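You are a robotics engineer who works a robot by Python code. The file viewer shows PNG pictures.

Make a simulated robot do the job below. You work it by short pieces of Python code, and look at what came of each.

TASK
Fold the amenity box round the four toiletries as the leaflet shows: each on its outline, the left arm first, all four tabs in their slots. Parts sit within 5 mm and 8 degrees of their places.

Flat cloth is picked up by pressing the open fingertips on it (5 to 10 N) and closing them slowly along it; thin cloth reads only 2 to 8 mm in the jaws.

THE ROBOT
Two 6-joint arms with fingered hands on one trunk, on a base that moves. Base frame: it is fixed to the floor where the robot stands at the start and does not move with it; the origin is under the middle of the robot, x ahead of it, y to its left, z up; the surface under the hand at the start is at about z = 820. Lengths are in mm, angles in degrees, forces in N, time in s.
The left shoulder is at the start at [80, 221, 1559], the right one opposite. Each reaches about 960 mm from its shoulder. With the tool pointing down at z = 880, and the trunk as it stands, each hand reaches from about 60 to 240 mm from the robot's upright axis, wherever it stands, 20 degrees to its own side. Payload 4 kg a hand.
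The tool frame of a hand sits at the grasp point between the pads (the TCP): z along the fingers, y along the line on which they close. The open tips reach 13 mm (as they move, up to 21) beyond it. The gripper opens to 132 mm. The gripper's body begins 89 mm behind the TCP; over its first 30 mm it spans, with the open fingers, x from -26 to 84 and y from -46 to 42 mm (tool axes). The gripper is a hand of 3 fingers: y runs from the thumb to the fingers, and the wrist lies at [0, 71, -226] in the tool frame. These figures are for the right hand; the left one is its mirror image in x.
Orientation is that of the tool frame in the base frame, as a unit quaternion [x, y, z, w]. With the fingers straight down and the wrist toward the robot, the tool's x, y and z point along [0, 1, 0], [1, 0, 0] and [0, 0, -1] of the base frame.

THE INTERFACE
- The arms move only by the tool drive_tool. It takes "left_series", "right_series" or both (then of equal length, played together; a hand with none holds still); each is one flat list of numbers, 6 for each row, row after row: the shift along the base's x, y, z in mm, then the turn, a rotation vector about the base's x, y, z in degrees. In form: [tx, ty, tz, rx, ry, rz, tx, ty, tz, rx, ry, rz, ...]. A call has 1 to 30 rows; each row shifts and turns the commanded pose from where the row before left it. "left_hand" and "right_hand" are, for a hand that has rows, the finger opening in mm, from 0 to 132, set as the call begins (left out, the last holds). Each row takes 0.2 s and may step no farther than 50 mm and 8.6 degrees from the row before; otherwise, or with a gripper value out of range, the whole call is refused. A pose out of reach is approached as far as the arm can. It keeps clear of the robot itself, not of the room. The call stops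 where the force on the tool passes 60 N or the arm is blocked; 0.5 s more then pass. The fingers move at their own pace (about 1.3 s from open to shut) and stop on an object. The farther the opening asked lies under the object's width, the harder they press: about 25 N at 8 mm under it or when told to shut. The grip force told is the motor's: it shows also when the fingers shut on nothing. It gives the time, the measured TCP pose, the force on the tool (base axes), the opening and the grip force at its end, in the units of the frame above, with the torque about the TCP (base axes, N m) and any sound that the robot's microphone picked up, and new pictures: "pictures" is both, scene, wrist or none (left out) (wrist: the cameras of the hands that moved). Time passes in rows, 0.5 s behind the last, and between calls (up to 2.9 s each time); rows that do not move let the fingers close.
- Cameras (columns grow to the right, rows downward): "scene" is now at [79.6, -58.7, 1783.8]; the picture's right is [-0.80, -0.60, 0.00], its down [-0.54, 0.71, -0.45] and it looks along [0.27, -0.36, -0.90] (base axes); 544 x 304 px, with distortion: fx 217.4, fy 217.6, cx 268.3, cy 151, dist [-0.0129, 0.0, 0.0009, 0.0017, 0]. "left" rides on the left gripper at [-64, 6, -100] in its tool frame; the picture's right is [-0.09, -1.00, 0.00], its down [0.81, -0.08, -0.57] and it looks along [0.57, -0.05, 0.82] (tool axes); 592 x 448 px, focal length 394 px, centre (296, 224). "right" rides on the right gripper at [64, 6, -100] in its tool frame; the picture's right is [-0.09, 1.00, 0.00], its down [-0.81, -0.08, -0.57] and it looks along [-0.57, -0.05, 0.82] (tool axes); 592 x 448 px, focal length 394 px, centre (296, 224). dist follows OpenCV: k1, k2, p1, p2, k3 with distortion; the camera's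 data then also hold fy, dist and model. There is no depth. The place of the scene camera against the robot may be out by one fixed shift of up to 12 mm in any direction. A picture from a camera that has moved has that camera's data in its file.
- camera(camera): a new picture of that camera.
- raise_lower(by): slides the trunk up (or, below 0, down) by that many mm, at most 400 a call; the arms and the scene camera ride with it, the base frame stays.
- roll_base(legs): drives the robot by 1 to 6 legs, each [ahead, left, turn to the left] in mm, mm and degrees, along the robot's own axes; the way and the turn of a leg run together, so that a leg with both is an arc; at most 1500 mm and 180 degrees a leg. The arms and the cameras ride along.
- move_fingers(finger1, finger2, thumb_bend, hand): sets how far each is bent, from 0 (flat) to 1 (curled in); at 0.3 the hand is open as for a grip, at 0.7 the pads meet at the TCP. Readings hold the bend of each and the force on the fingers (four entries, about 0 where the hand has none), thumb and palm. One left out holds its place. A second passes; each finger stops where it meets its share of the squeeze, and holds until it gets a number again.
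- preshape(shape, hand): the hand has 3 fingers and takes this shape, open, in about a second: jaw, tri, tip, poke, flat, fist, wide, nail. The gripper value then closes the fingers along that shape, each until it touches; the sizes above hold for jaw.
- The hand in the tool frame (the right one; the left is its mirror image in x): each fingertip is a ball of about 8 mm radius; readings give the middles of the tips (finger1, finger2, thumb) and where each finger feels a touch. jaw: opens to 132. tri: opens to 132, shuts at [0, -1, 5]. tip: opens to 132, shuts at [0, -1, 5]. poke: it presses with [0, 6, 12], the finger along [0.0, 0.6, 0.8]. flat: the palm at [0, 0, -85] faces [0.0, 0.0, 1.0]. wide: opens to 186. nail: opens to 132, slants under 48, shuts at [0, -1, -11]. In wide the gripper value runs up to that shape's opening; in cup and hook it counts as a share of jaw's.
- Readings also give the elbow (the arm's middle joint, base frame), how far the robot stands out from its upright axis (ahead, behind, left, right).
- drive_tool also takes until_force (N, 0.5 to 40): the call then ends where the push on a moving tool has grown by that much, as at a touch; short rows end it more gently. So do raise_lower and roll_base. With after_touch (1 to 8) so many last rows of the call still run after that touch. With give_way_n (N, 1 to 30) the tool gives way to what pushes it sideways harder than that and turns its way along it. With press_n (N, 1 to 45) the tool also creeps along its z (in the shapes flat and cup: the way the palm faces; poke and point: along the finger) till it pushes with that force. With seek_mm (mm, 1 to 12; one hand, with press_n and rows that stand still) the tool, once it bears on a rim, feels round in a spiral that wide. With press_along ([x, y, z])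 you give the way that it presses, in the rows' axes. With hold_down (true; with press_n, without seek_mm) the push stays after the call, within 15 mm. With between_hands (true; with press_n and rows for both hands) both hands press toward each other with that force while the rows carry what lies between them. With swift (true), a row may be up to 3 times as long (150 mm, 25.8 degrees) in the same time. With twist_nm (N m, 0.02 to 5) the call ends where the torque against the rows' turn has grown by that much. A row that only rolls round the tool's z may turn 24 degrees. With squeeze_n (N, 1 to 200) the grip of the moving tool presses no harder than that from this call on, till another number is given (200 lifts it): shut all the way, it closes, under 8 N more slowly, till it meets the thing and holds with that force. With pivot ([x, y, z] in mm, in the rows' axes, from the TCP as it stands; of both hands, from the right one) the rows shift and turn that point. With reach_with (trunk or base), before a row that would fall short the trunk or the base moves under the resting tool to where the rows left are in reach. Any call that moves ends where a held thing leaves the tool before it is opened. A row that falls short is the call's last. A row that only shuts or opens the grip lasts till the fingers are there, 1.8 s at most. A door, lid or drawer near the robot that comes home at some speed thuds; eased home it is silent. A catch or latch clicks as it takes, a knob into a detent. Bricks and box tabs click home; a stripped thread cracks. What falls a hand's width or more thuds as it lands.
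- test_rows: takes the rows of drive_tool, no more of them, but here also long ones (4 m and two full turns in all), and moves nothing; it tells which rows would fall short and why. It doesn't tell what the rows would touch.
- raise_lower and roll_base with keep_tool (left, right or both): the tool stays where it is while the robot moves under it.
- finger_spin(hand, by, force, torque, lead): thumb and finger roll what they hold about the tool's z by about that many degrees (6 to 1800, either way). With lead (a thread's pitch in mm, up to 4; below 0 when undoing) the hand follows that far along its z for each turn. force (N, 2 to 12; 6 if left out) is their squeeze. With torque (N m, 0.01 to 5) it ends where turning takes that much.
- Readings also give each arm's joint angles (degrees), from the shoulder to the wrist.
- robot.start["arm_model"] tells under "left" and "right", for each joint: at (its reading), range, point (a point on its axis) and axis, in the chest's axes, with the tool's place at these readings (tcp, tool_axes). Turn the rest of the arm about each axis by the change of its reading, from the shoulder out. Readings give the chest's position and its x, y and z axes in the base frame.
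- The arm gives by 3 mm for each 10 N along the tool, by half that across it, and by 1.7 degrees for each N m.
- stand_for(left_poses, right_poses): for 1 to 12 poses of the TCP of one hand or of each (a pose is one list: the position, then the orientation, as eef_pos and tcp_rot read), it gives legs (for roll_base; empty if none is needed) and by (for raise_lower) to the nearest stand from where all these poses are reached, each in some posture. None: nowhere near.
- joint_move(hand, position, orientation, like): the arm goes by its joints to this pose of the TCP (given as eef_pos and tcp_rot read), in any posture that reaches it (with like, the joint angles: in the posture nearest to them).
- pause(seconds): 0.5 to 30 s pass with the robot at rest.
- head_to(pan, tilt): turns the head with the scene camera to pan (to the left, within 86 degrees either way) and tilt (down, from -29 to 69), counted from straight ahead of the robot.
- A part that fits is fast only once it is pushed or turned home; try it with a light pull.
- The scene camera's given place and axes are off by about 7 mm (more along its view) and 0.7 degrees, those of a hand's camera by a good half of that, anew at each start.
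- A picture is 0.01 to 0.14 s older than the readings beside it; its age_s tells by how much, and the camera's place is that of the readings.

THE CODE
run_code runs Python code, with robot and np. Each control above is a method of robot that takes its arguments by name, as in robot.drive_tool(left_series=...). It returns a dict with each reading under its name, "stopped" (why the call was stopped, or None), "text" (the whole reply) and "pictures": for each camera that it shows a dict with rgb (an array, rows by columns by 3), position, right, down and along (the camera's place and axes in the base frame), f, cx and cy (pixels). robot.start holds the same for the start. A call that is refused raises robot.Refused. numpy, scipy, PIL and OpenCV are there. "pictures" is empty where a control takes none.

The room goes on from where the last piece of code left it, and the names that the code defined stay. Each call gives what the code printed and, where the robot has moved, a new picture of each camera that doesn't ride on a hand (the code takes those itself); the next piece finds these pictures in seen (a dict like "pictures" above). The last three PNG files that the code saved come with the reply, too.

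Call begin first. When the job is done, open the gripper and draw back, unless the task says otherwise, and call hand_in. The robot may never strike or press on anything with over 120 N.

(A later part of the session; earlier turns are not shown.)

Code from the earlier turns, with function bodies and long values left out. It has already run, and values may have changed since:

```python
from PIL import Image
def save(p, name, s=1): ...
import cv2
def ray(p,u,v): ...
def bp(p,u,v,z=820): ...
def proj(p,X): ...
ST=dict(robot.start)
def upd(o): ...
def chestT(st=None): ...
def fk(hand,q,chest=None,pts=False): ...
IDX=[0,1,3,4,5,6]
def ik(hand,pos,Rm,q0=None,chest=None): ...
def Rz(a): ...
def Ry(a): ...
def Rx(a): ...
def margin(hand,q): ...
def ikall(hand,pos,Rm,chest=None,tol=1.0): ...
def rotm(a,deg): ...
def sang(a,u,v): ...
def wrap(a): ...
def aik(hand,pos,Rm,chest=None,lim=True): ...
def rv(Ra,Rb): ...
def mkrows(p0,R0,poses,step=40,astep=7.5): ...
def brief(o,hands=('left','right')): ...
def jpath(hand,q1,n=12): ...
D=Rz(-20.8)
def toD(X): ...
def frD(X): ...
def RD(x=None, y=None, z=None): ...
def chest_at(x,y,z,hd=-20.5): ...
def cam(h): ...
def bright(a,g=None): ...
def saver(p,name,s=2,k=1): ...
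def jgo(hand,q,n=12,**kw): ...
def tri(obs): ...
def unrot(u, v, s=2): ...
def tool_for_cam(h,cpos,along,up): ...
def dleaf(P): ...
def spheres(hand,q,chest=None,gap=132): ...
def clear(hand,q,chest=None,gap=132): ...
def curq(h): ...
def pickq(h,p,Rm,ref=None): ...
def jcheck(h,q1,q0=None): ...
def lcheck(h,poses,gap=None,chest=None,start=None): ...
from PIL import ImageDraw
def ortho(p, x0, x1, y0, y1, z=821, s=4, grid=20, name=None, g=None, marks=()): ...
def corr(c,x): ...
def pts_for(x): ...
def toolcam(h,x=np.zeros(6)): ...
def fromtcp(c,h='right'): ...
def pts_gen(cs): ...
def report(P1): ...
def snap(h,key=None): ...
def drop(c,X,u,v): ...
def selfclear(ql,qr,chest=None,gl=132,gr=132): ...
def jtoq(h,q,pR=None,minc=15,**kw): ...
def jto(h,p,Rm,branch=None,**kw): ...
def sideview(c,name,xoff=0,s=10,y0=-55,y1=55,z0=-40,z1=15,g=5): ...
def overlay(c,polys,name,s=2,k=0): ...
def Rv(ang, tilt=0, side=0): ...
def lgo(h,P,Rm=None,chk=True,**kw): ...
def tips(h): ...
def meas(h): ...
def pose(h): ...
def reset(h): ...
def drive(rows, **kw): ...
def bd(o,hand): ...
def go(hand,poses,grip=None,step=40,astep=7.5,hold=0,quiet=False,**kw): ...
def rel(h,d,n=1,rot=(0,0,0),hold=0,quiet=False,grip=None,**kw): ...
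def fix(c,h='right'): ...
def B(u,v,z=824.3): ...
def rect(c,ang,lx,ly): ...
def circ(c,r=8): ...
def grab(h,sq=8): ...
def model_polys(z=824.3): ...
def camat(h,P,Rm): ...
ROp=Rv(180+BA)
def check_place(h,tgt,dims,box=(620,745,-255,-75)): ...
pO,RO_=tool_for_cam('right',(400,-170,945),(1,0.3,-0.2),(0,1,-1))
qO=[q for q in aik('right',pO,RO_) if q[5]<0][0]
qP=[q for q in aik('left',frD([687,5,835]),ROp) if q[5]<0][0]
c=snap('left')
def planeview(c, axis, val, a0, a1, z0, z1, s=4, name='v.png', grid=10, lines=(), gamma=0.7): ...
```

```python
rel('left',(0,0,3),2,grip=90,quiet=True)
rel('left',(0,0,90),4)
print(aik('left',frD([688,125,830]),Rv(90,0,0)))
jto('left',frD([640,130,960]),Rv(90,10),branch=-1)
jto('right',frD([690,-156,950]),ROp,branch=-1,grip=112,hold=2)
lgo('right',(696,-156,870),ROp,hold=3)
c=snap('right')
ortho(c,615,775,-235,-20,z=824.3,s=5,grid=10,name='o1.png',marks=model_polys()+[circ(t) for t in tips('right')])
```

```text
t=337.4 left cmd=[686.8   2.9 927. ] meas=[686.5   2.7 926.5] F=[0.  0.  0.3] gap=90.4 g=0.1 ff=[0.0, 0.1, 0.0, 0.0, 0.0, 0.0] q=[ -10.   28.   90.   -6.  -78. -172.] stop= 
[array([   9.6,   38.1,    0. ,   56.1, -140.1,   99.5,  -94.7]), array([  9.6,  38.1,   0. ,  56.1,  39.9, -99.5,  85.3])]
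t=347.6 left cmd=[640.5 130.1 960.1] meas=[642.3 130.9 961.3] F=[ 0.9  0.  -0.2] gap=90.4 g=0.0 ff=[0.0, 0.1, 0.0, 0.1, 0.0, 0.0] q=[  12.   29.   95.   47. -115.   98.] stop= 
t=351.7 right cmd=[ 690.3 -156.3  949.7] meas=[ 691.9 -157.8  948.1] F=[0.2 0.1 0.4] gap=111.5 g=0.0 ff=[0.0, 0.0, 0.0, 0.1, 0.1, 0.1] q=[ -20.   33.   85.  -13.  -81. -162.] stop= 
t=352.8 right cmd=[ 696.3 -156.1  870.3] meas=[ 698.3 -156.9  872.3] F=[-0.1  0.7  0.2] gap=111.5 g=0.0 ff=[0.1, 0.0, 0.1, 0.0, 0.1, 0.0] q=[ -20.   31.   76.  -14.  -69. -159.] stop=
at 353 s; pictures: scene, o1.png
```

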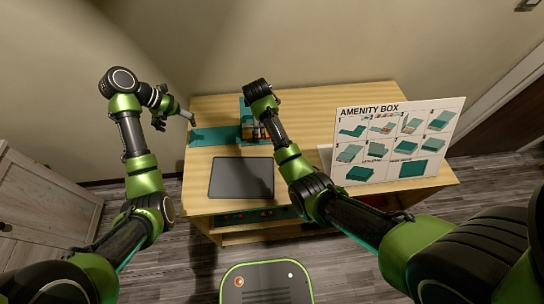

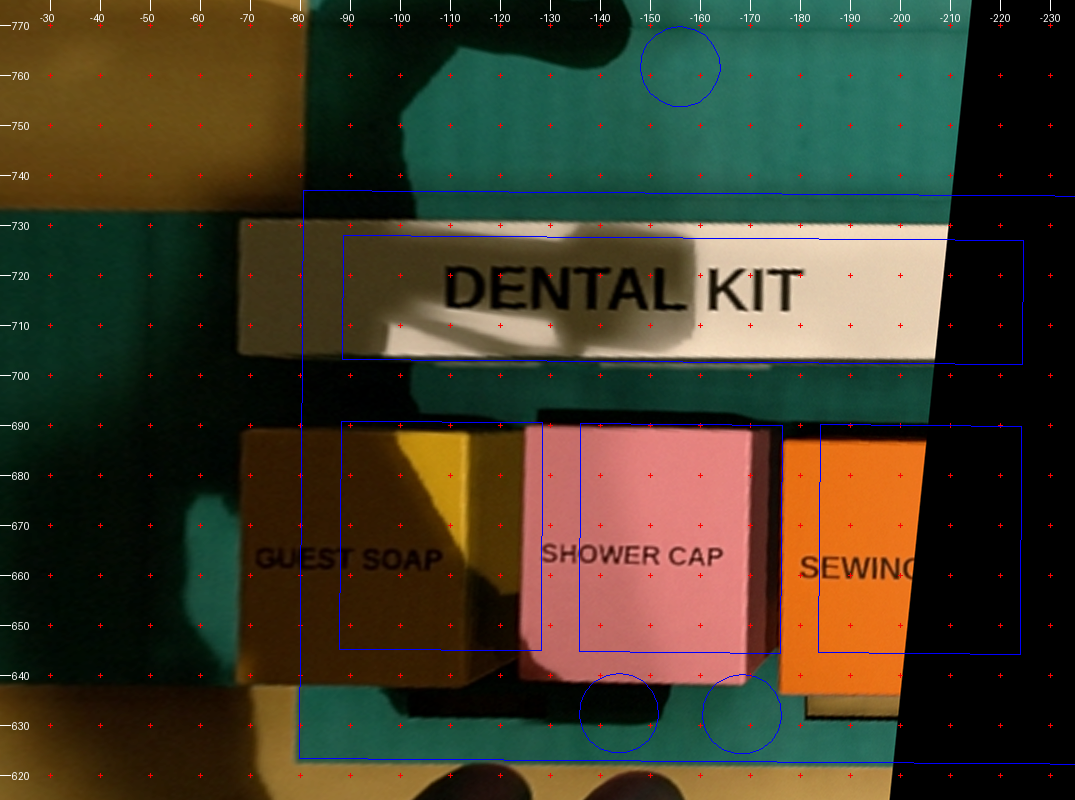

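```python
lgo('right',(695,-156,842),ROp,step=7,until_force=2,quiet=True)
rel('right',(0,0,-9),12,until_force=2)
rel('right',(0,0,0),1,hold=5,press_n=10,hold_down=True)
o=upd(robot.preshape(shape='nail',hand='left'))
RN=Rv(89.55,0,-7)
print(toD(RN[:,2])*10)
lgo('left',(688,125,900),RN,grip=40,chk=False)
lgo('left',(688,125,845),RN,hold=4); print(tips('left'),ST['left_fingertips'])
c=snap('left'); saver(c,'l.png',1.5,0)
ortho(c,625,750,70,185,z=823.5,s=6,grid=10,name='o1.png',marks=[circ(t) for t in tips('left')])
```

```text
t=357.4 right cmd=[ 694.8 -155.9  835.8] meas=[ 694.  -158.4  835.8] F=[-0.1  0.4  1.4] gap=111.5 g=0.0 ff=[0.0, 0.1, 0.0, 0.0, 0.3, 0.0] q=[ -20.   30.   72.  -15.  -64. -158.] stop=stopped in row 12 (right hand): the force on the tool changed by as much as 
t=358.8 right cmd=[ 695.5 -159.1  835. ] meas=[ 695.5 -159.1  835. ] F=[-0.7 -1.5 12.4] gap=112.5 g=0.0 ff=[2.6, 6.3, 0.0, 0.1, 2.4, 0.0] q=[ -20.   30.   71.  -14.  -64. -158.] stop= 
[ 0.  -1.2 -9.9]
t=361.0 left cmd=[688.1 125.4 900.2] meas=[688.8 127.3 901.1] F=[-0.2  0.   0.8] gap=54.8 g=2.8 ff=[0.0, 0.1, 0.1, 0.0, 0.0, 0.1] q=[  12.   39.   64.   49. -109.   92.] stop= 
t=363.2 left cmd=[688.1 125.1 845.4] meas=[688.7 125.5 847.7] F=[-0.6 -0.2  0.3] gap=40.4 g=0.0 ff=[0.1, 0.1, 0.0, 0.0, 0.1, 0.0] q=[  12.   39.   56.   47. -103.   85.] stop= 
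[[700.3 153.6 852.3]
 [676.7 154.6 852.7]
 [688.   97.4 860.9]] [[-12.0, 27.6, -10.4], [11.6, 28.3, -10.9], [-0.1, -29.4, -12.0]]
at 363 s; pictures: scene, l.png, o1.png
```

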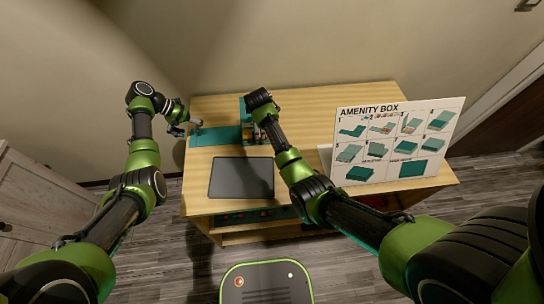

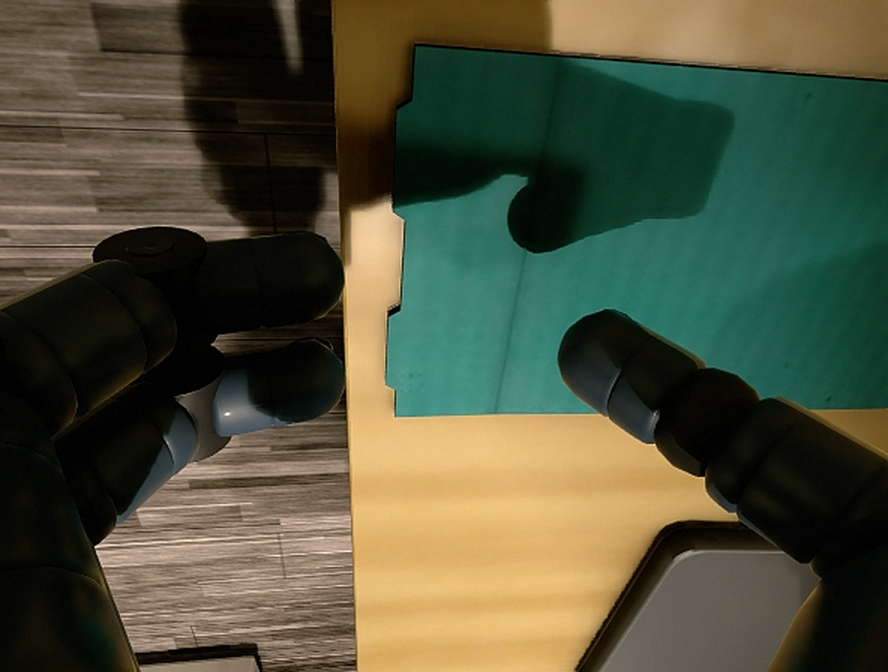

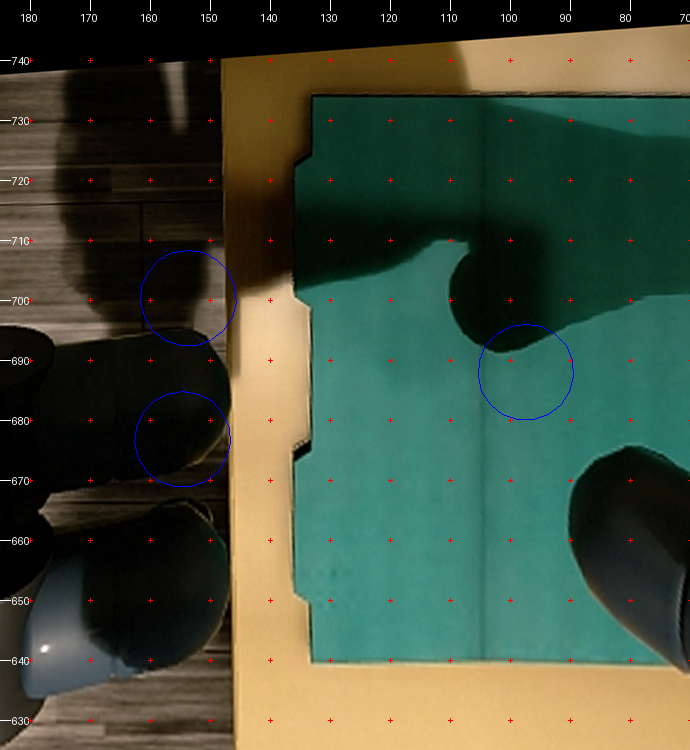

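```python
lgo('left',(686.7,116,832),RN,step=8,quiet=True)
rel('left',(0,0,-14),20,until_force=1.5); print(tips('left'))
rel('left',(0,0,-0.3),1,hold=3)
rel('left',(0,-3,0),6,hold=3)
c=snap('left'); saver(c,'l.png',1.5,0)
```

```text
t=368.9 left cmd=[687.  116.  820.4] meas=[686.2 116.8 820.4] F=[-0.3  0.7  0.5] gap=40.6 g=0.0 ff=[0.0, 0.0, 0.1, 0.0, 0.0, 0.1] q=[ 11.  38.  53.  47. -99.  83.] stop=stopped in row 20 (left hand): the force on the tool changed by as much as  
[[699.2 144.6 827.4]
 [675.6 145.5 827.8]
 [686.9  88.3 835.9]]
t=370.4 left cmd=[687.  116.  820.1] meas=[686.8 116.5 820. ] F=[-0.1  0.7  1.9] gap=40.6 g=0.0 ff=[0.9, 0.6, 0.0, 0.0, 0.0, 0.1] q=[ 11.  38.  53.  47. -99.  83.] stop= 
t=372.3 left cmd=[687.1 113.4 820.1] meas=[687.2 114.2 820.2] F=[-0.4  1.1  1.4] gap=41.3 g=0.0 ff=[0.4, 0.4, 0.0, 0.0, 0.0, 0.0] q=[ 11.  38.  53.  47. -99.  83.] stop=
at 372 s; pictures: scene, l.png
```

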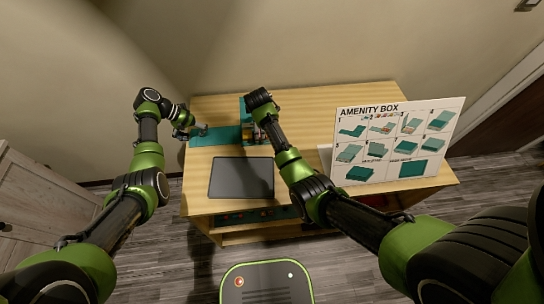

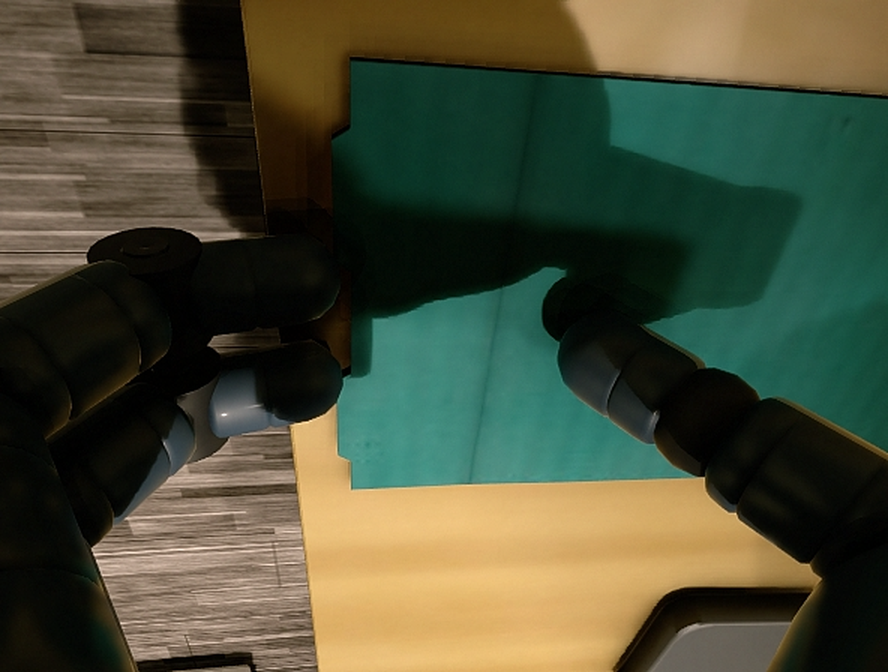

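```python
for i in range(6):
    o=rel('left',(0,-1.2,0),2,hold=3)
    if abs(toD(ST['left_force'])[1])>3.5: break
c=snap('left'); saver(c,'l.png',1.5,0); print(tips('left'),ST['right_force'])
```

```text
t=373.4 left cmd=[687.  112.  820.3] meas=[686.7 111.5 820.7] F=[-0.3  1.   1.5] gap=41.0 g=0.0 ff=[2.5, 0.0, 0.0, 0.0, 0.1, 0.0] q=[ 11.  38.  53.  47. -99.  83.] stop= 
t=375.1 left cmd=[687.  110.8 820.3] meas=[687.8 111.6 821.7] F=[-0.6  4.5  3.2] gap=41.0 g=0.0 ff=[4.5, 2.1, 0.1, 0.0, 0.0, 0.0] q=[ 11.  38.  53.  46. -99.  83.] stop= 
[[698.9 141.3 826.3]
 [675.4 141.6 825.5]
 [686.9  83.1 835.8]] [0.6, -1.9, 10.6]
at 375 s; pictures: scene, l.png
```

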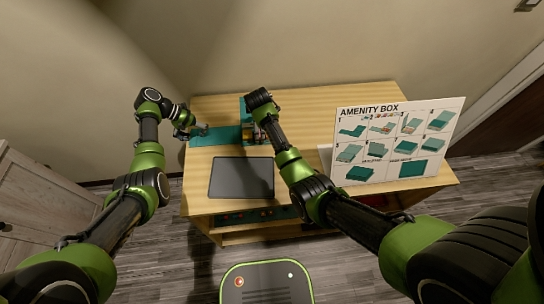

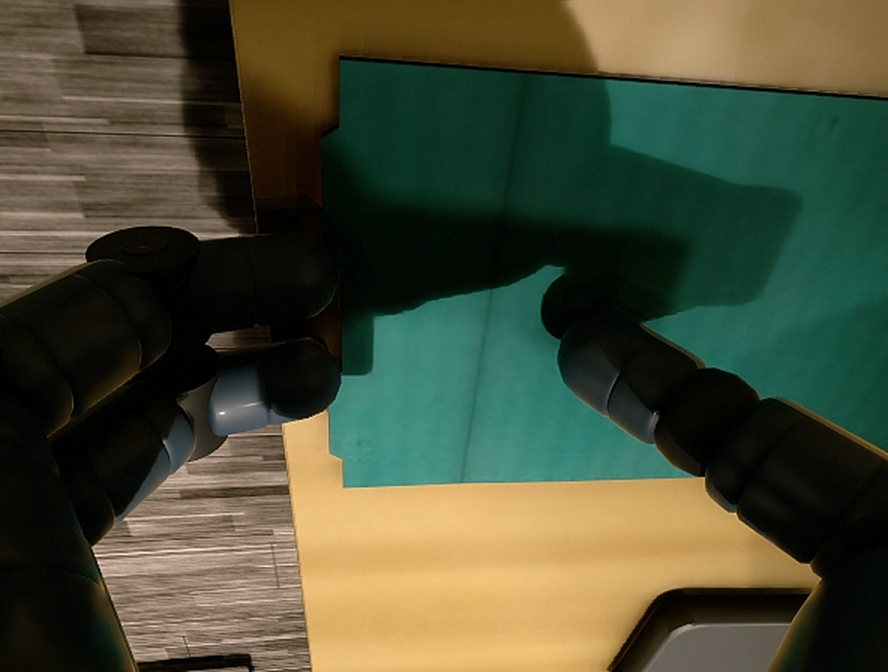

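```python
rel('left',(0,-0.1,3),3,hold=3)
a=snap('left')
rel('left',(0,-0.3,7),5,hold=3)
c=snap('left'); save(np.hstack([bright(a['rgb']),bright(c['rgb'])]),'l.png',1.2); saver(snap('right'),'r.png',1.5,0)
```

```text
t=376.4 left cmd=[687.  110.7 823.3] meas=[688.1 112.5 823.2] F=[1.7 5.8 0.5] gap=40.3 g=0.0 ff=[3.9, 2.0, 0.1, 0.0, 0.1, 0.0] q=[  11.   38.   54.   47. -100.   84.] stop= 
t=378.1 left cmd=[687.  110.4 830.3] meas=[686.9 113.3 829.5] F=[0.5 6.3 0.2] gap=40.8 g=0.0 ff=[4.3, 2.0, 0.0, 0.0, 0.1, 0.0] q=[  11.   38.   55.   47. -100.   84.] stop=
at 378 s; pictures: scene, l.png, r.png
```

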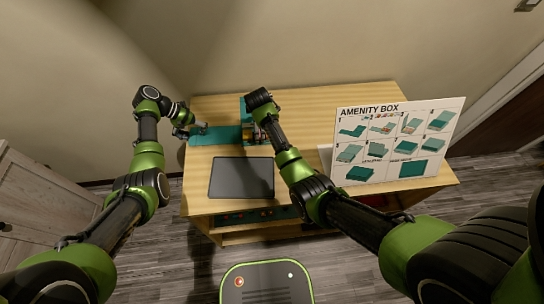

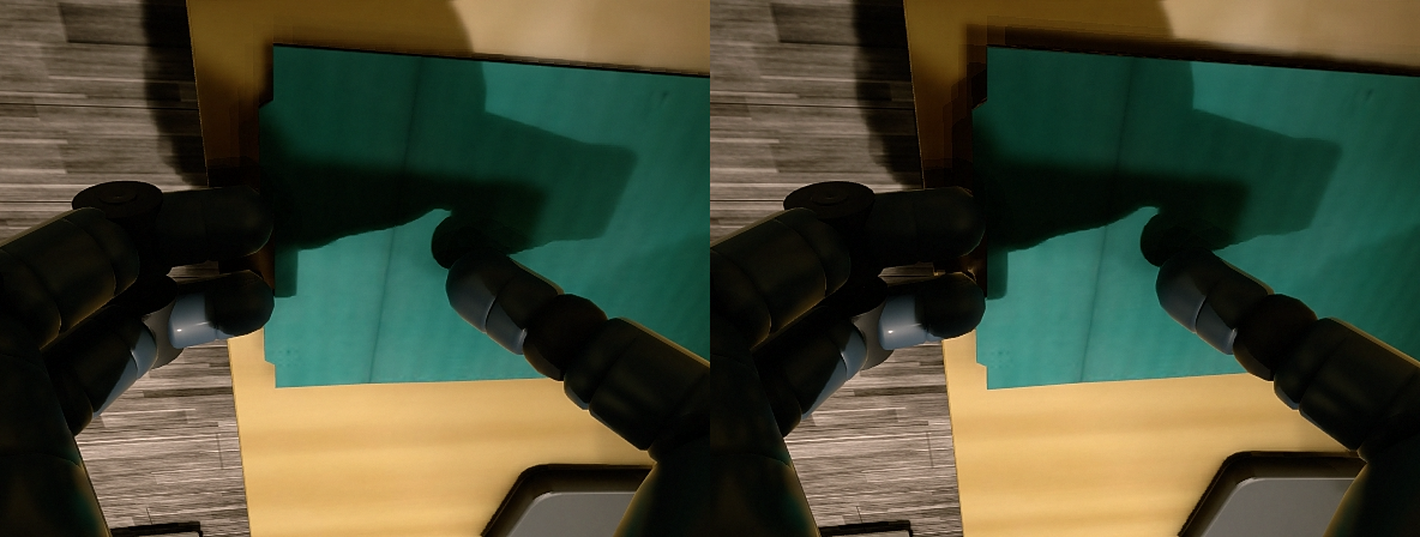

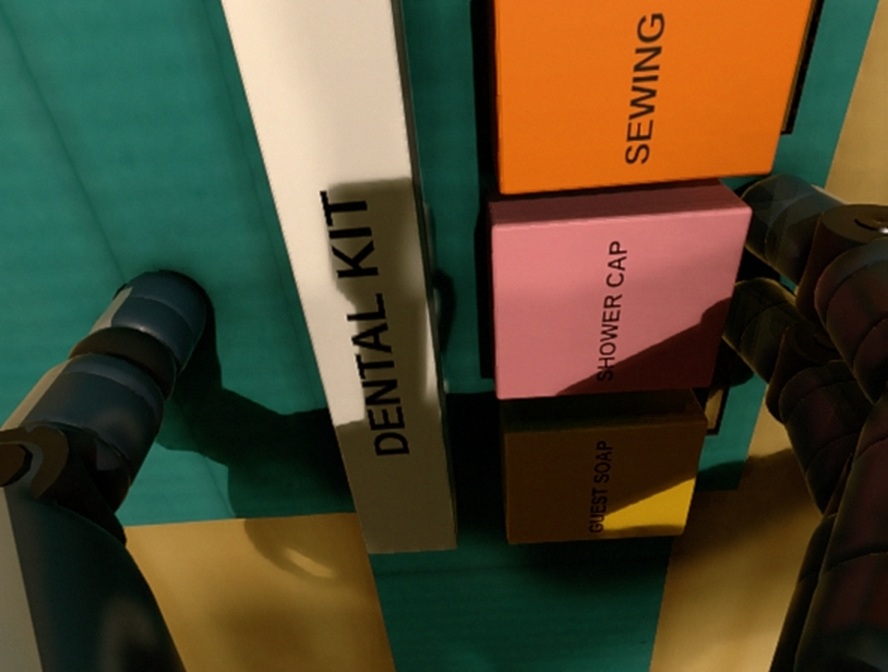

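```python
def arc_dy(h0,h1,Rr=216.): return np.sqrt(Rr**2-h1**2)-np.sqrt(Rr**2-h0**2)
hh=9.5
rel('left',(0,1.0,0),2,hold=2)
for h1 in (25,40,55,70,82):
    rows=[np.r_[frD([0,arc_dy(a,b),b-a]),0,0,0] for a,b in zip(np.linspace(hh,h1,6)[:-1],np.linspace(hh,h1,6)[1:])]+[np.zeros(6)]*3
    o=drive({'left':rows}); bd(o,'left'); hh=h1
    if toD(ST['left_force'])[1]<1.0: break
c=snap('left'); saver(c,'l.png',1.5,0)
sc=robot.camera(camera='scene')['pictures']['scene']; save(sc['rgb'][60:200,130:340],'s.png',5)
```

```text
t=379.0 left cmd=[687.  111.4 830.3] meas=[686.9 113.5 829.6] F=[0.3 4.6 0. ] gap=40.1 g=0.1 ff=[2.7, 1.6, 0.0, 0.1, 0.1, 0.1] q=[  11.   38.   55.   47. -100.   84.] stop= 
t=380.7 left cmd=[687.  110.2 845.8] meas=[688.  111.1 845.6] F=[ 1.4  4.5 -0.3] gap=41.0 g=0.1 ff=[2.2, 1.7, 0.0, 0.0, 0.1, 0.1] q=[  11.   38.   58.   47. -102.   86.] stop= 
t=382.6 left cmd=[687.  107.9 860.8] meas=[688.2 108.9 858.6] F=[-0.5  2.5 -0.3] gap=40.2 g=0.1 ff=[2.1, 0.8, 0.0, 0.0, 0.0, 0.0] q=[  11.   38.   60.   48. -104.   88.] stop= 
t=384.4 left cmd=[687.1 104.8 875.8] meas=[687.9 105.8 876. ] F=[0.1 1.2 0.8] gap=40.1 g=0.0 ff=[0.7, 0.3, 0.0, 0.0, 0.0, 0.1] q=[  10.   38.   63.   48. -105.   91.] stop= 
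t=386.2 left cmd=[687.2 100.5 890.6] meas=[687.4 101.5 889.8] F=[-0.1 -0.1 -0.2] gap=40.6 g=0.0 ff=[0.0, 0.1, 0.0, 0.1, 0.1, 0.0] q=[  10.   38.   65.   49. -106.   93.] stop=
at 386 s; pictures: scene, l.png, s.png
```

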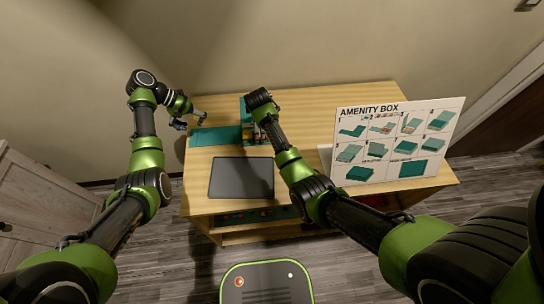

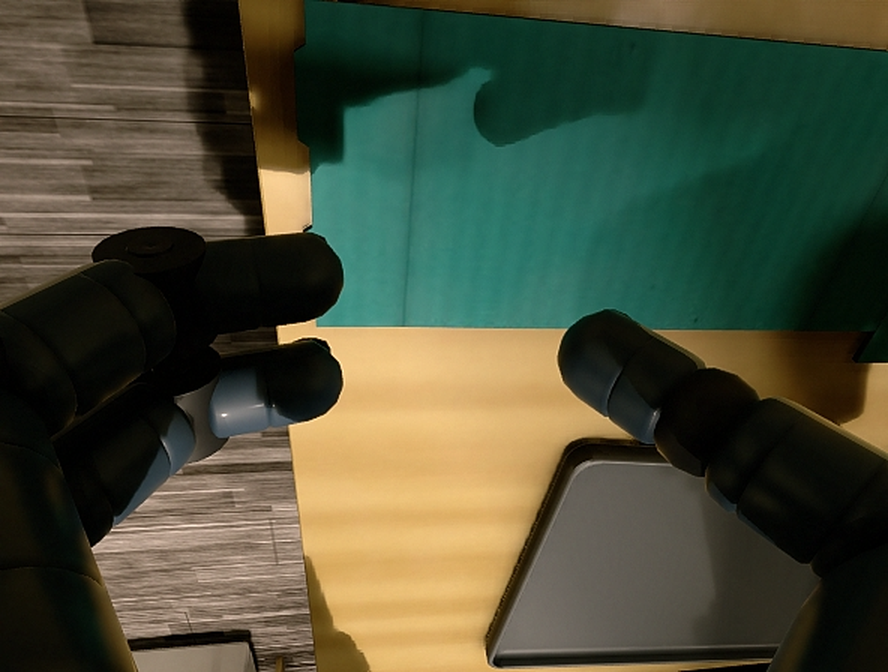

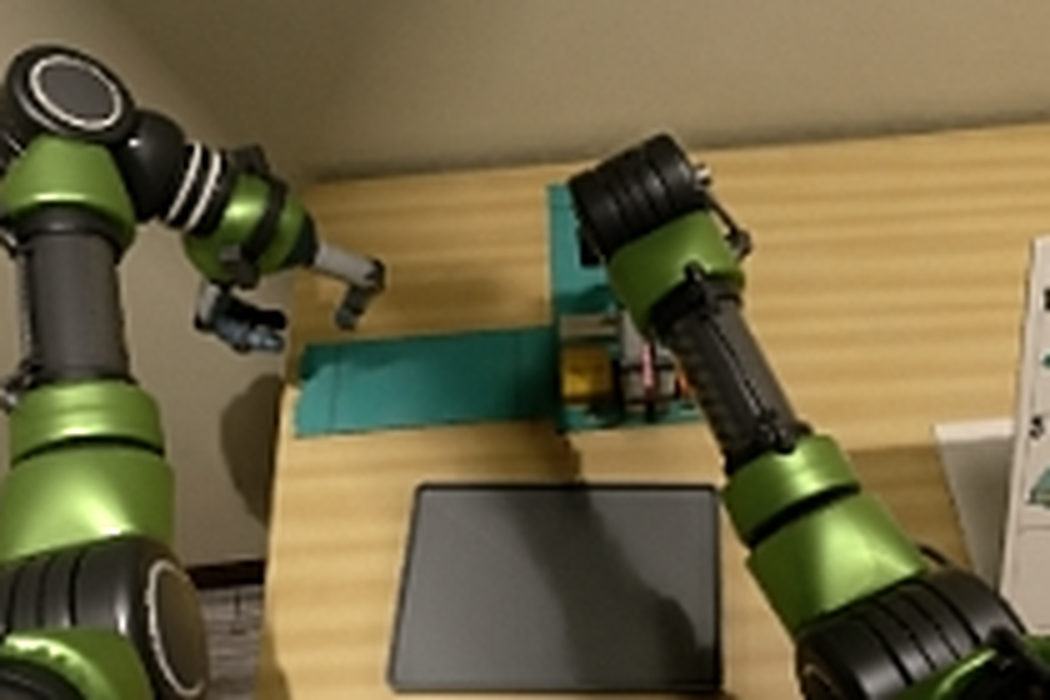

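```python
reset('right')
rel('right',(0,0,0),1,hold=4,press_n=6)
rel('right',(0,38,0),16,hold=1,press_n=6)
rel('right',(0,0,60),6,hold=1)
lgo('right',(685,-150,925),Rv(180,0,-18),hold=4,grip=132)
c=snap('right')
ortho(c,610,750,-220,-25,z=824.3,s=6,grid=10,name='o1.png')
ortho(c,610,750,-220,-25,z=841,s=6,grid=10,name='o2.png')
```

```text
t=387.3 right cmd=[ 696.2 -158.5  835.6] meas=[ 696.2 -158.5  835.6] F=[ 1.3 -0.9  6.5] gap=112.1 g=0.5 ff=[0.0, 6.2, 0.0, 0.1, 0.5, 0.1] q=[ -20.   30.   72.  -14.  -64. -158.] stop= 
t=391.0 right cmd=[ 695.  -122.6  835.4] meas=[ 695.  -122.6  835.4] F=[-0.9 -2.1  5.4] gap=110.8 g=0.2 ff=[2.7, 1.4, 0.0, 0.1, 1.1, 0.2] q=[ -23.   32.   68.  -17.  -64. -154.] stop= 
t=391.9 right cmd=[ 695.  -120.8  841.9] meas=[ 695.  -120.8  841.9] F=[ 1.  -0.5  0.5] gap=112.6 g=0.0 ff=[0.1, 0.1, 0.1, 0.0, 0.0, 0.1] q=[ -23.   32.   69.  -17.  -64. -154.] stop=stopped in row 3 (right hand): the held thing left the tool; the commanded  
t=393.3 right cmd=[ 685.1 -149.3  925.4] meas=[ 685.2 -148.7  925.7] F=[ 0.2 -0.5 -0.5] gap=131.4 g=0.1 ff=[0.0, 0.0, 0.0, 0.0, 0.0, 0.0] q=[ -27.   36.   75.  -31.  -80. -162.] stop=
at 393 s; pictures: scene, o1.png, o2.png
```

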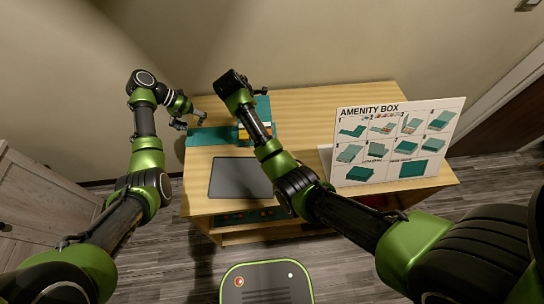

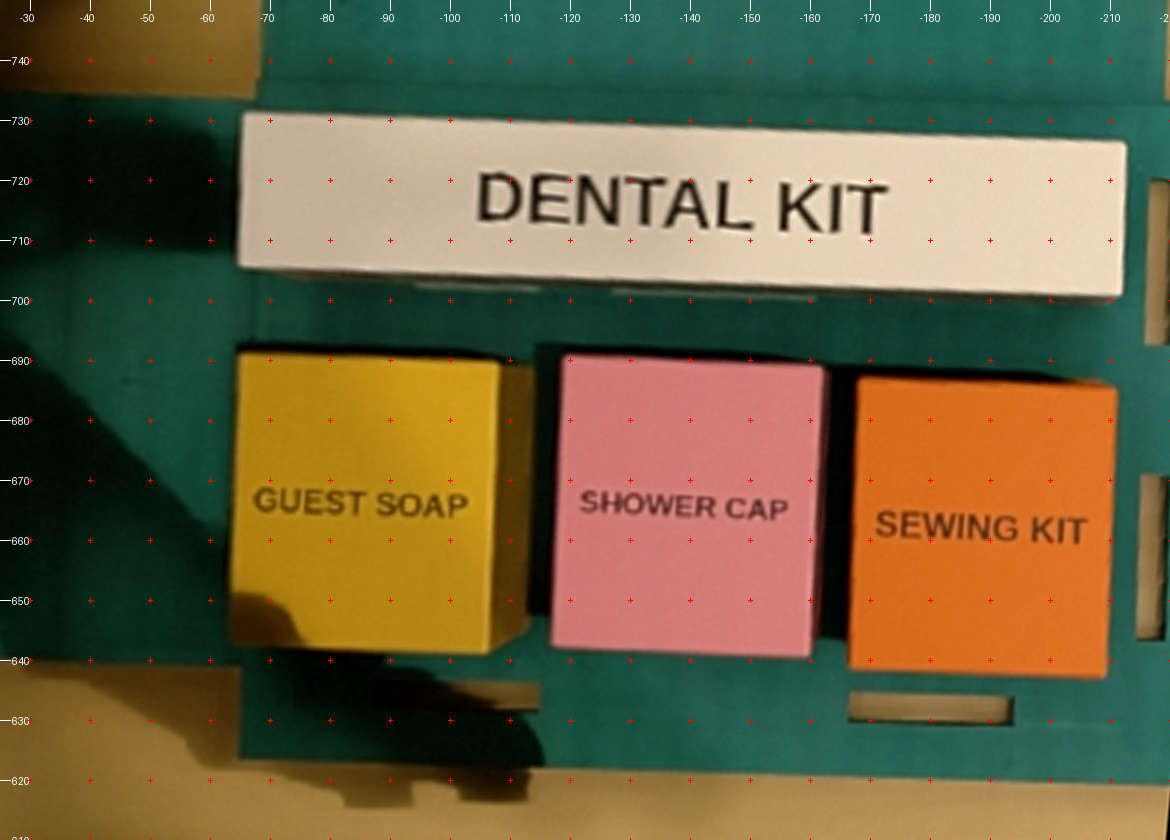

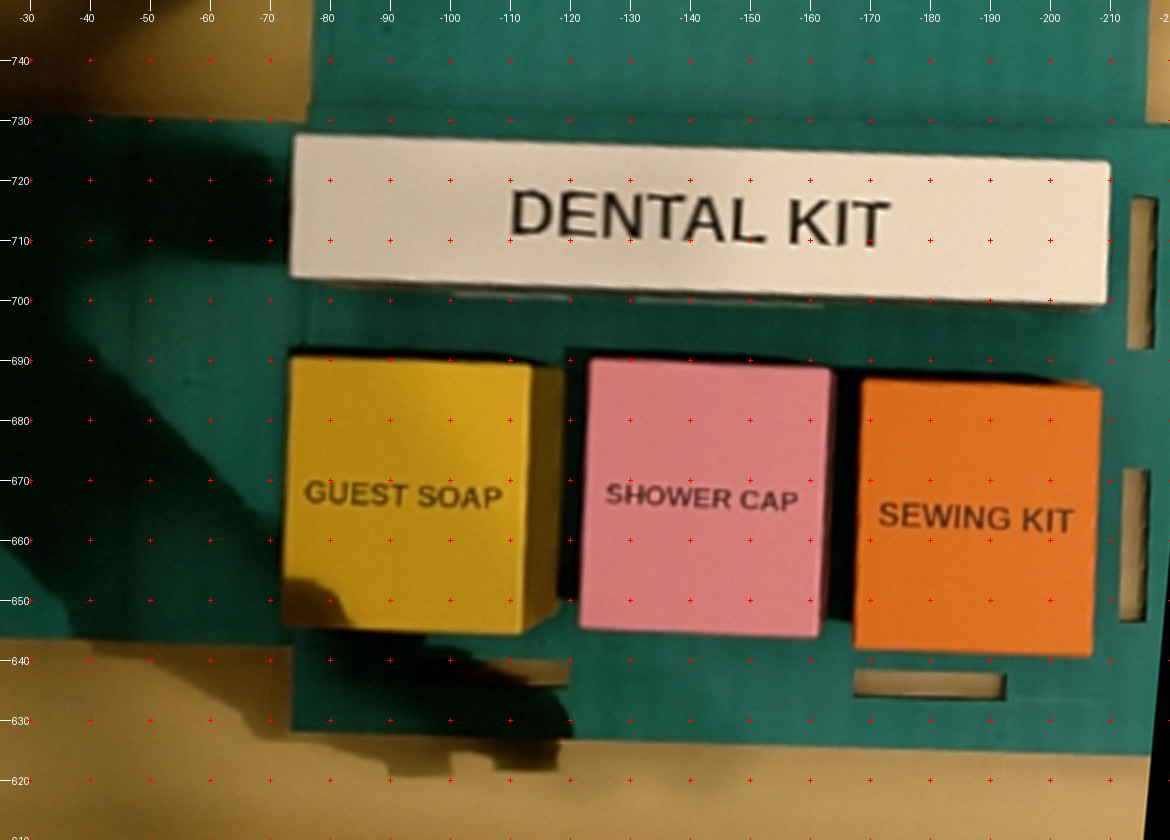

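```python
_drive0=drive
def drive(rows,**kw):
    o=_drive0(rows,**kw)
    if o['stopped'] and 'changed by as much' not in o['stopped']:
        for h in rows: bd(o,h)
        raise RuntimeError('unexpected stop: '+o['stopped'])
    return o
RPu=Rv(188.3)
lgo('right',(682,-262,900),RPu,grip=64,hold=2)
lgo('right',(682,-262,842),RPu,step=15,quiet=True)
rel('right',(0,0,-12),16,until_force=1.5); print(tips('right'))
rel('right',(0,0,0.3),1,quiet=True)
rel('right',(0,30,0),15,hold=2); print(tips('right'))
c=snap('right'); saver(c,'r.png',1.5,0)
ortho(c,610,750,-260,-100,z=824.3,s=6,grid=10,name='o1.png',marks=[circ(t) for t in tips('right')])
```

```text
Traceback (most recent call last):
  File "code72", line 10, in <module>
    lgo('right',(682,-262,900),RPu,grip=64,hold=2)
    ~~~^^^^^^^^^^^^^^^^^^^^^^^^^^^^^^^^^^^^^^^^^^^
  File "code34", line 5, in lgo
    r=lcheck(h,[(frD(P),Rm)]); assert isinstance(r,dict) and r['margin']>0 and r['clear'][:2].min()>10 and r['dq']<30,r
                                      ^^^^^^^^^^^^^^^^^^^^^^^^^^^^^^^^^^^^^^^^^^^^^^^^^^^^^^^^^^^^^^^^^^^^^^^^^^^^^^^
AssertionError: {'clear': array([ 45.5, 175.1,  99. ]), 'margin': np.float64(-7.9), 'dq': np.float64(357.6), 'qend': array([ -8.,  26.,  89.,   0., -75., 180.])}
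at 393 s; pictures: none, as the robot has not moved
```

```python
RPu=Rv(269.5,0,12)
s=aik('right',frD([682,-168,850]),RPu); print(s,clear('right',s[0]))
lgo('right',(660,-170,990),Rv(180,5,0))
jto('right',frD([682,-168,950]),RPu,branch=-1,minc=10)
lgo('right',(682,-168,862),RPu,step=15,hold=2); print(tips('right'))
c=snap('right'); saver(c,'r.png',1.5,0)
ortho(c,610,750,-260,-100,z=824.3,s=6,grid=10,name='o1.png',marks=[circ(t) for t in tips('right')])
```

```text
[array([  -5.9,   35.4,    0. ,   61.1, -128.3,   89. ,  -80.8]), array([ -5.9,  35.4,   0. ,  61.1,  51.7, -88.9,  99.2])] [ 26.4 173.9  32.5]
t=395.3 right cmd=[ 660.  -170.1  989.7] meas=[ 660.  -170.2  989.1] F=[-0.5 -0.7  0. ] gap=131.5 g=0.1 ff=[0.0, 0.0, 0.0, 0.0, 0.0, 0.0] q=[ -20.   28.  100.  -14.  -85. -164.] stop= 
t=405.8 right cmd=[ 681.9 -168.5  949.5] meas=[ 681.3 -169.4  949.9] F=[ 0.4 -0.4 -0.7] gap=131.5 g=0.1 ff=[0.1, 0.0, 0.1, 0.0, 0.0, 0.0] q=[ -6.  37.  76.  52. -99. 112.] stop= 
t=407.7 right cmd=[ 681.6 -168.   861.7] meas=[ 679.6 -168.   860.1] F=[-0.3 -0.2 -0.1] gap=131.5 g=0.1 ff=[0.0, 0.0, 0.1, 0.0, 0.0, 0.0] q=[ -6.  34.  65.  51. -90. 102.] stop= 
[[ 692.6 -239.4  841.5]
 [ 669.2 -240.1  841.8]
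 [ 682.6  -93.7  872.7]]
at 408 s; pictures: scene, r.png, o1.png
```

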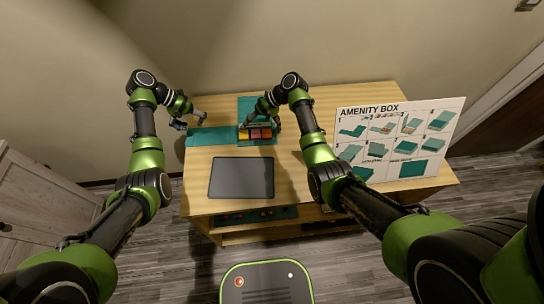

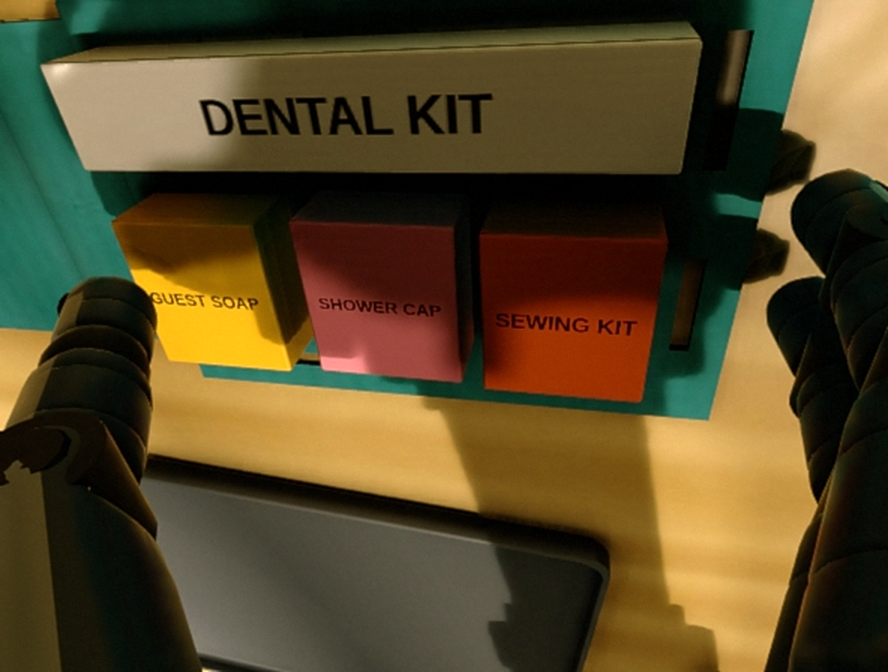

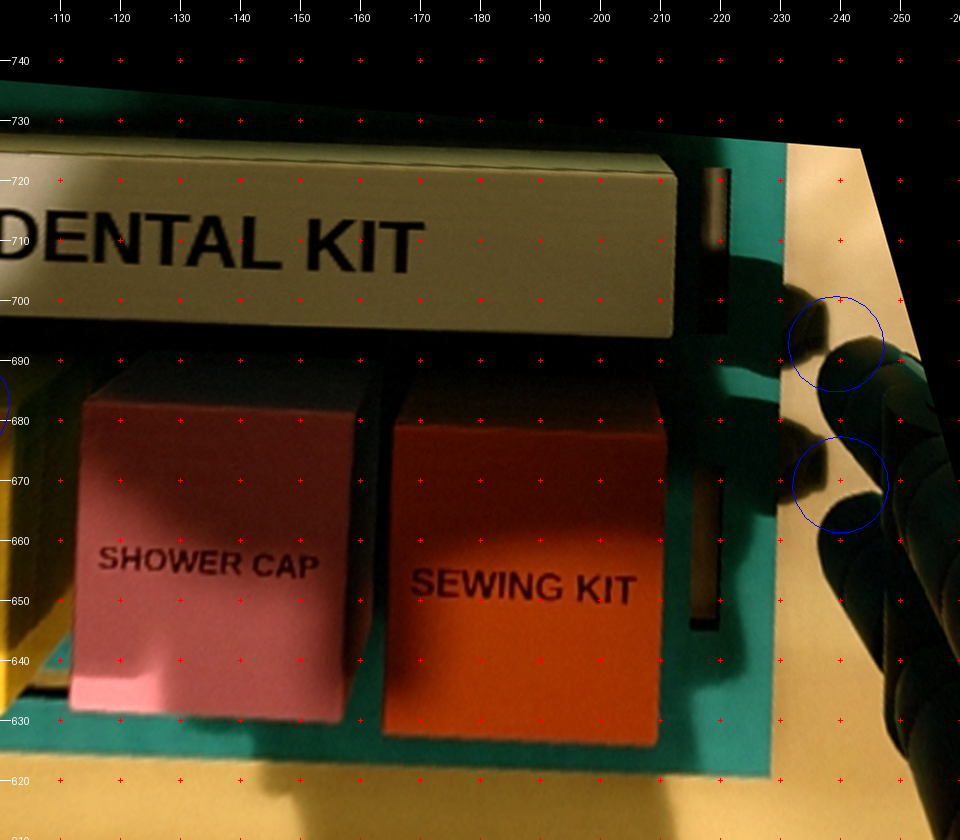

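```python
rel('right',(5,0,-5),2,quiet=True)
rel('right',(0,0,-12),16,until_force=1.5); print(tips('right'))
rel('right',(0,12,0),8,hold=3)
rel('right',(0,15,0),10,hold=3); print(tips('right'))
c=snap('right')
ortho(c,610,750,-240,-80,z=824.3,s=6,grid=10,name='o1.png',marks=[circ(t) for t in tips('right')])
c=snap('left'); ortho(c,610,750,70,200,z=823.5,s=5,grid=10,name='o2.png')
```

```text
t=411.6 right cmd=[ 686.6 -167.9  847.1] meas=[ 685.9 -166.6  847.1] F=[-1.   0.8  0.9] gap=131.5 g=0.1 ff=[0.6, 0.2, 0.0, 0.1, 0.1, 0.1] q=[ -6.  35.  61.  51. -89. 100.] stop=stopped in row 14 (right hand): the force on the tool changed by as much as 
[[ 697.5 -239.3  826.9]
 [ 674.1 -240.   827.2]
 [ 687.6  -93.6  858.1]]
t=414.0 right cmd=[ 686.4 -156.   847.5] meas=[ 686.  -156.1  848.4] F=[ 0.2 -0.6  0.3] gap=131.8 g=0.1 ff=[0.7, 0.3, 0.0, 0.0, 0.0, 0.0] q=[ -7.  36.  61.  51. -88. 100.] stop= 
t=416.7 right cmd=[ 685.9 -141.1  847.5] meas=[ 684.6 -141.3  847.6] F=[-0.5 -1.4  1.2] gap=131.9 g=0.0 ff=[2.1, 0.4, 0.0, 0.1, 0.0, 0.1] q=[ -9.  36.  60.  51. -86. 101.] stop= 
[[ 696.7 -213.   827.3]
 [ 673.6 -212.9  827.2]
 [ 687.1  -66.7  858.4]]
at 417 s; pictures: scene, o1.png, o2.png
```

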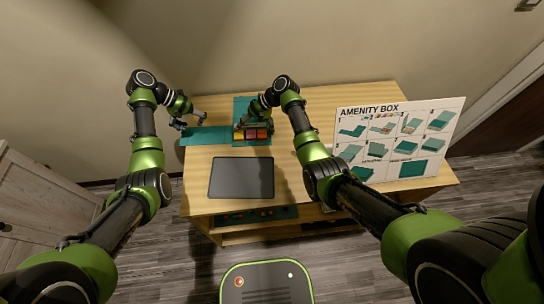

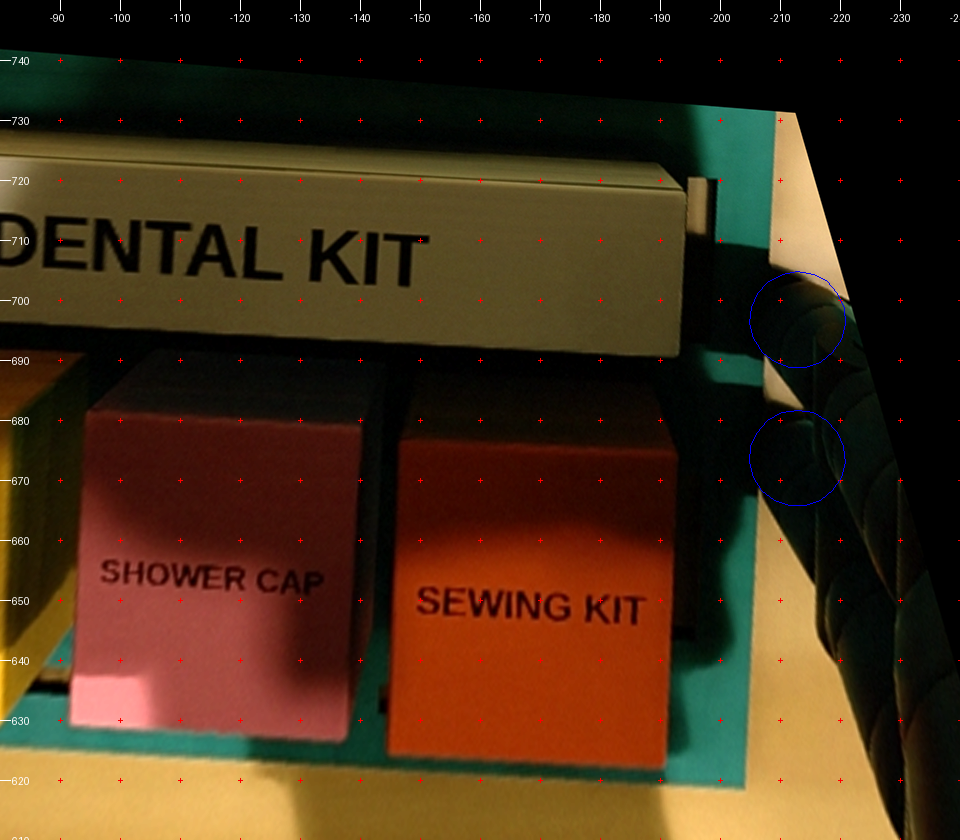

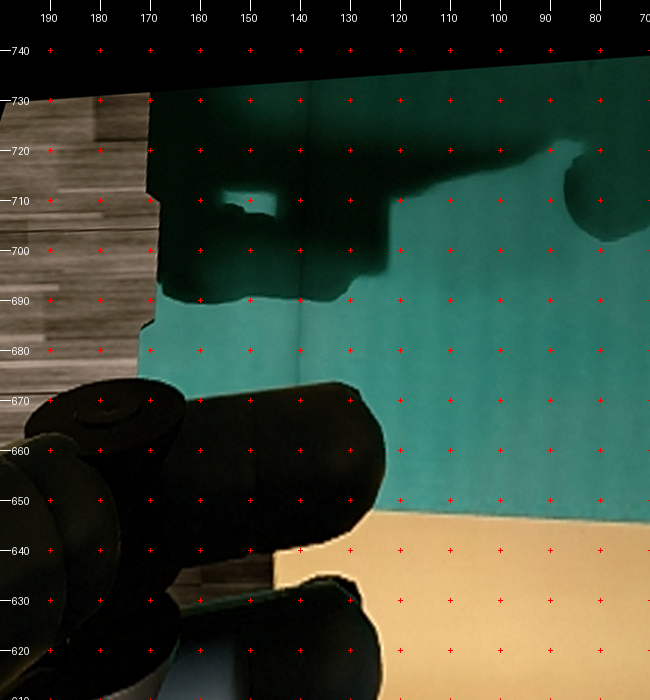

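```python
BO=np.array([626.3,-41.0]); BA=-2.7
rel('right',(0,-5,0),2,quiet=True); rel('right',(0,0,90),4,quiet=True)
pO,RO_=tool_for_cam('right',(400,-130,935),(1,0.28,-0.2),(0,1,-1)); qO=[q for q in aik('right',pO,RO_) if q[5]<0][0]; print(qO,clear('right',qO))
jto('right',pO,RO_,branch=-1,hold=2)
def RB(head,side=0,tilt=0):
    # tool rotation given in the box frame
    return D@Rz(BA)@D.T@Rv(head,tilt,side)
def tcp_for(P,Rm,off): return frD(P)-Rm@np.array(off,float)
FT=np.array([0,30.5,-11.0])
for th,sd in [(-5,-22),(20,-22),(45,-20),(70,-15),(90,-10),(110,-5)]:
    t=np.radians(th); v=203*np.cos(t)+10.5*np.sin(t); z=823+203*np.sin(t)-10.5*np.cos(t)
    for tl in (0,15,30):
        Rm=RB(90,sd,tl); p=tcp_for(B(62.8,v,z),Rm,FT); s=[q for q in aik('left',p,Rm,lim=False) if q[5]<0]
        print(th,sd,tl,toD(p),[(np.round(q[IDX]).tolist(),round(margin('left',q)),round(selfclear(q,qO,gl=46))) for q in s])
```

```text
[-31.1  -5.7   0.  122.2 -17.1 -88.6 -43.7] [161.3 439.9  49.3]
t=424.8 right cmd=[511.2 -97.6 909.4] meas=[509.7 -97.4 908.7] F=[ 0.4 -0.1  0.6] gap=131.2 g=0.1 ff=[0.1, 0.0, 0.0, 0.0, 0.0, 0.1] q=[-32.  -6. 123. -18. -89. -43.] stop= 
-5 -22 0 [697.  124.8 796.1] []
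-5 -22 15 [696.7 124.8 796. ] [([18.0, 39.0, 41.0, 61.0, -96.0, 58.0], 19, 198)]
-5 -22 30 [696.4 124.8 795.9] [([19.0, 29.0, 54.0, 65.0, -94.0, 48.0], 21, 207)]
20 -22 0 [696.7 117.8 883.8] [([16.0, 46.0, 44.0, 61.0, -106.0, 81.0], 9, 196)]
20 -22 15 [696.3 117.8 883.7] [([17.0, 35.0, 62.0, 64.0, -104.0, 74.0], 11, 195)]
20 -22 30 [696.  117.8 883.6] [([19.0, 27.0, 72.0, 67.0, -100.0, 63.0], 15, 207)]
45 -20 0 [694.6  74.5 959.2] [([11.0, 43.0, 63.0, 63.0, -110.0, 97.0], 5, 173)]
45 -20 15 [694.6  74.5 959.2] [([12.0, 34.0, 77.0, 65.0, -106.0, 89.0], 9, 177)]
45 -20 30 [694.6  74.5 959.2] [([14.0, 27.0, 87.0, 66.0, -100.0, 77.0], 15, 186)]
70 -15 0 [ 691.2    3.  1007.4] [([3.0, 43.0, 73.0, 60.0, -109.0, 109.0], 6, 139)]
70 -15 15 [ 691.9    2.9 1007.5] [([4.0, 35.0, 87.0, 59.0, -104.0, 101.0], 11, 144)]
70 -15 30 [ 692.6    2.9 1007.8] [([4.0, 27.0, 97.0, 59.0, -97.0, 90.0], 18, 147)]
90 -10 0 [ 688.   -65.4 1020.5] [([-5.0, 44.0, 75.0, 53.0, -107.0, 114.0], 8, 109)]
90 -10 15 [ 689.5  -65.4 1020.7] [([-5.0, 36.0, 89.0, 51.0, -101.0, 107.0], 14, 111)]
90 -10 30 [ 690.8  -65.5 1021.2] [([-6.0, 28.0, 100.0, 49.0, -93.0, 97.0], 22, 109)]
110 -5 0 [ 684.7 -134.8 1009. ] [([-13.0, 45.0, 72.0, 45.0, -102.0, 117.0], 13, 81)]
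110 -5 15 [ 686.9 -134.9 1009.3] [([-14.0, 37.0, 87.0, 41.0, -96.0, 110.0], 19, 80)]
110 -5 30 [ 688.9 -135.  1010.2] [([-15.0, 28.0, 98.0, 38.0, -88.0, 102.0], 27, 74)]
at 425 s; pictures: scene
```

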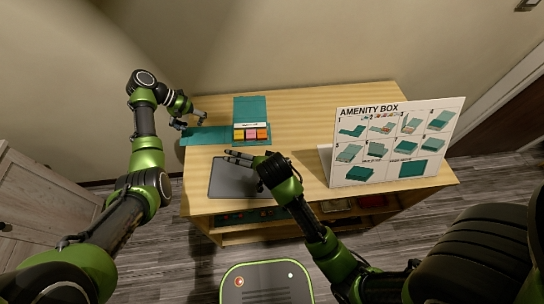

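```python
rel('left',(0,0,0),1,hold=3,grip=44,quiet=True); FTs=np.array(ST['left_fingertips']); print(FTs)
FT=np.array([-12,30.0,-11.0])
RH=RB(90,-28,20)
def lpose(v,z,Rm,u=62.8): return tcp_for(B(u,v,z),Rm,FT),Rm
for v,z in [(230,870),(230,810),(203,810)]:
    p,Rm=lpose(v,z,RH); print(v,z,toD(p),aik('left',p,Rm),toD(p+FTs@Rm.T).round().tolist())
print(lcheck('left',[lpose(230,880,RH),lpose(230,810,RH),lpose(203,810,RH)]))
```

```text
[[-11.9  30.5 -10.9]
 [ 12.1  29.5 -11.2]
 [ -0.6 -31.1 -12.4]]
230 870 [685.6 154.8 870. ] [array([  22.8,   35.6,    0. ,   55.5, -111.3,  107. , -116.8]), array([  22.8,   35.6,    0. ,   55.5,   68.7, -107. ,   63.2])] [[700.0, 186.0, 870.0], [677.0, 187.0, 862.0], [676.0, 134.0, 894.0]]
230 810 [685.6 154.8 810. ] [array([  22.8,   38.8,    0. ,   39.7, -114.4,  102.1, -128.8]), array([  22.8,   38.8,    0. ,   39.7,   65.6, -102.1,   51.2])] [[700.0, 186.0, 810.0], [677.0, 187.0, 802.0], [676.0, 134.0, 834.0]]
203 810 [684.3 127.8 810. ] [array([  20.4,   35.6,    0. ,   45.4, -113.3,  100.9, -125.5]), array([  20.4,   35.6,    0. ,   45.4,   66.7, -100.9,   54.5])] [[699.0, 159.0, 810.0], [676.0, 160.0, 802.0], [675.0, 107.0, 834.0]]
{'clear': array([451.1, 163.3, -12. ]), 'margin': np.float64(7.4), 'dq': np.float64(4.6), 'qend': array([  20.,   36.,   45.,   67., -101.,   55.])}
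at 426 s; pictures: scene
```

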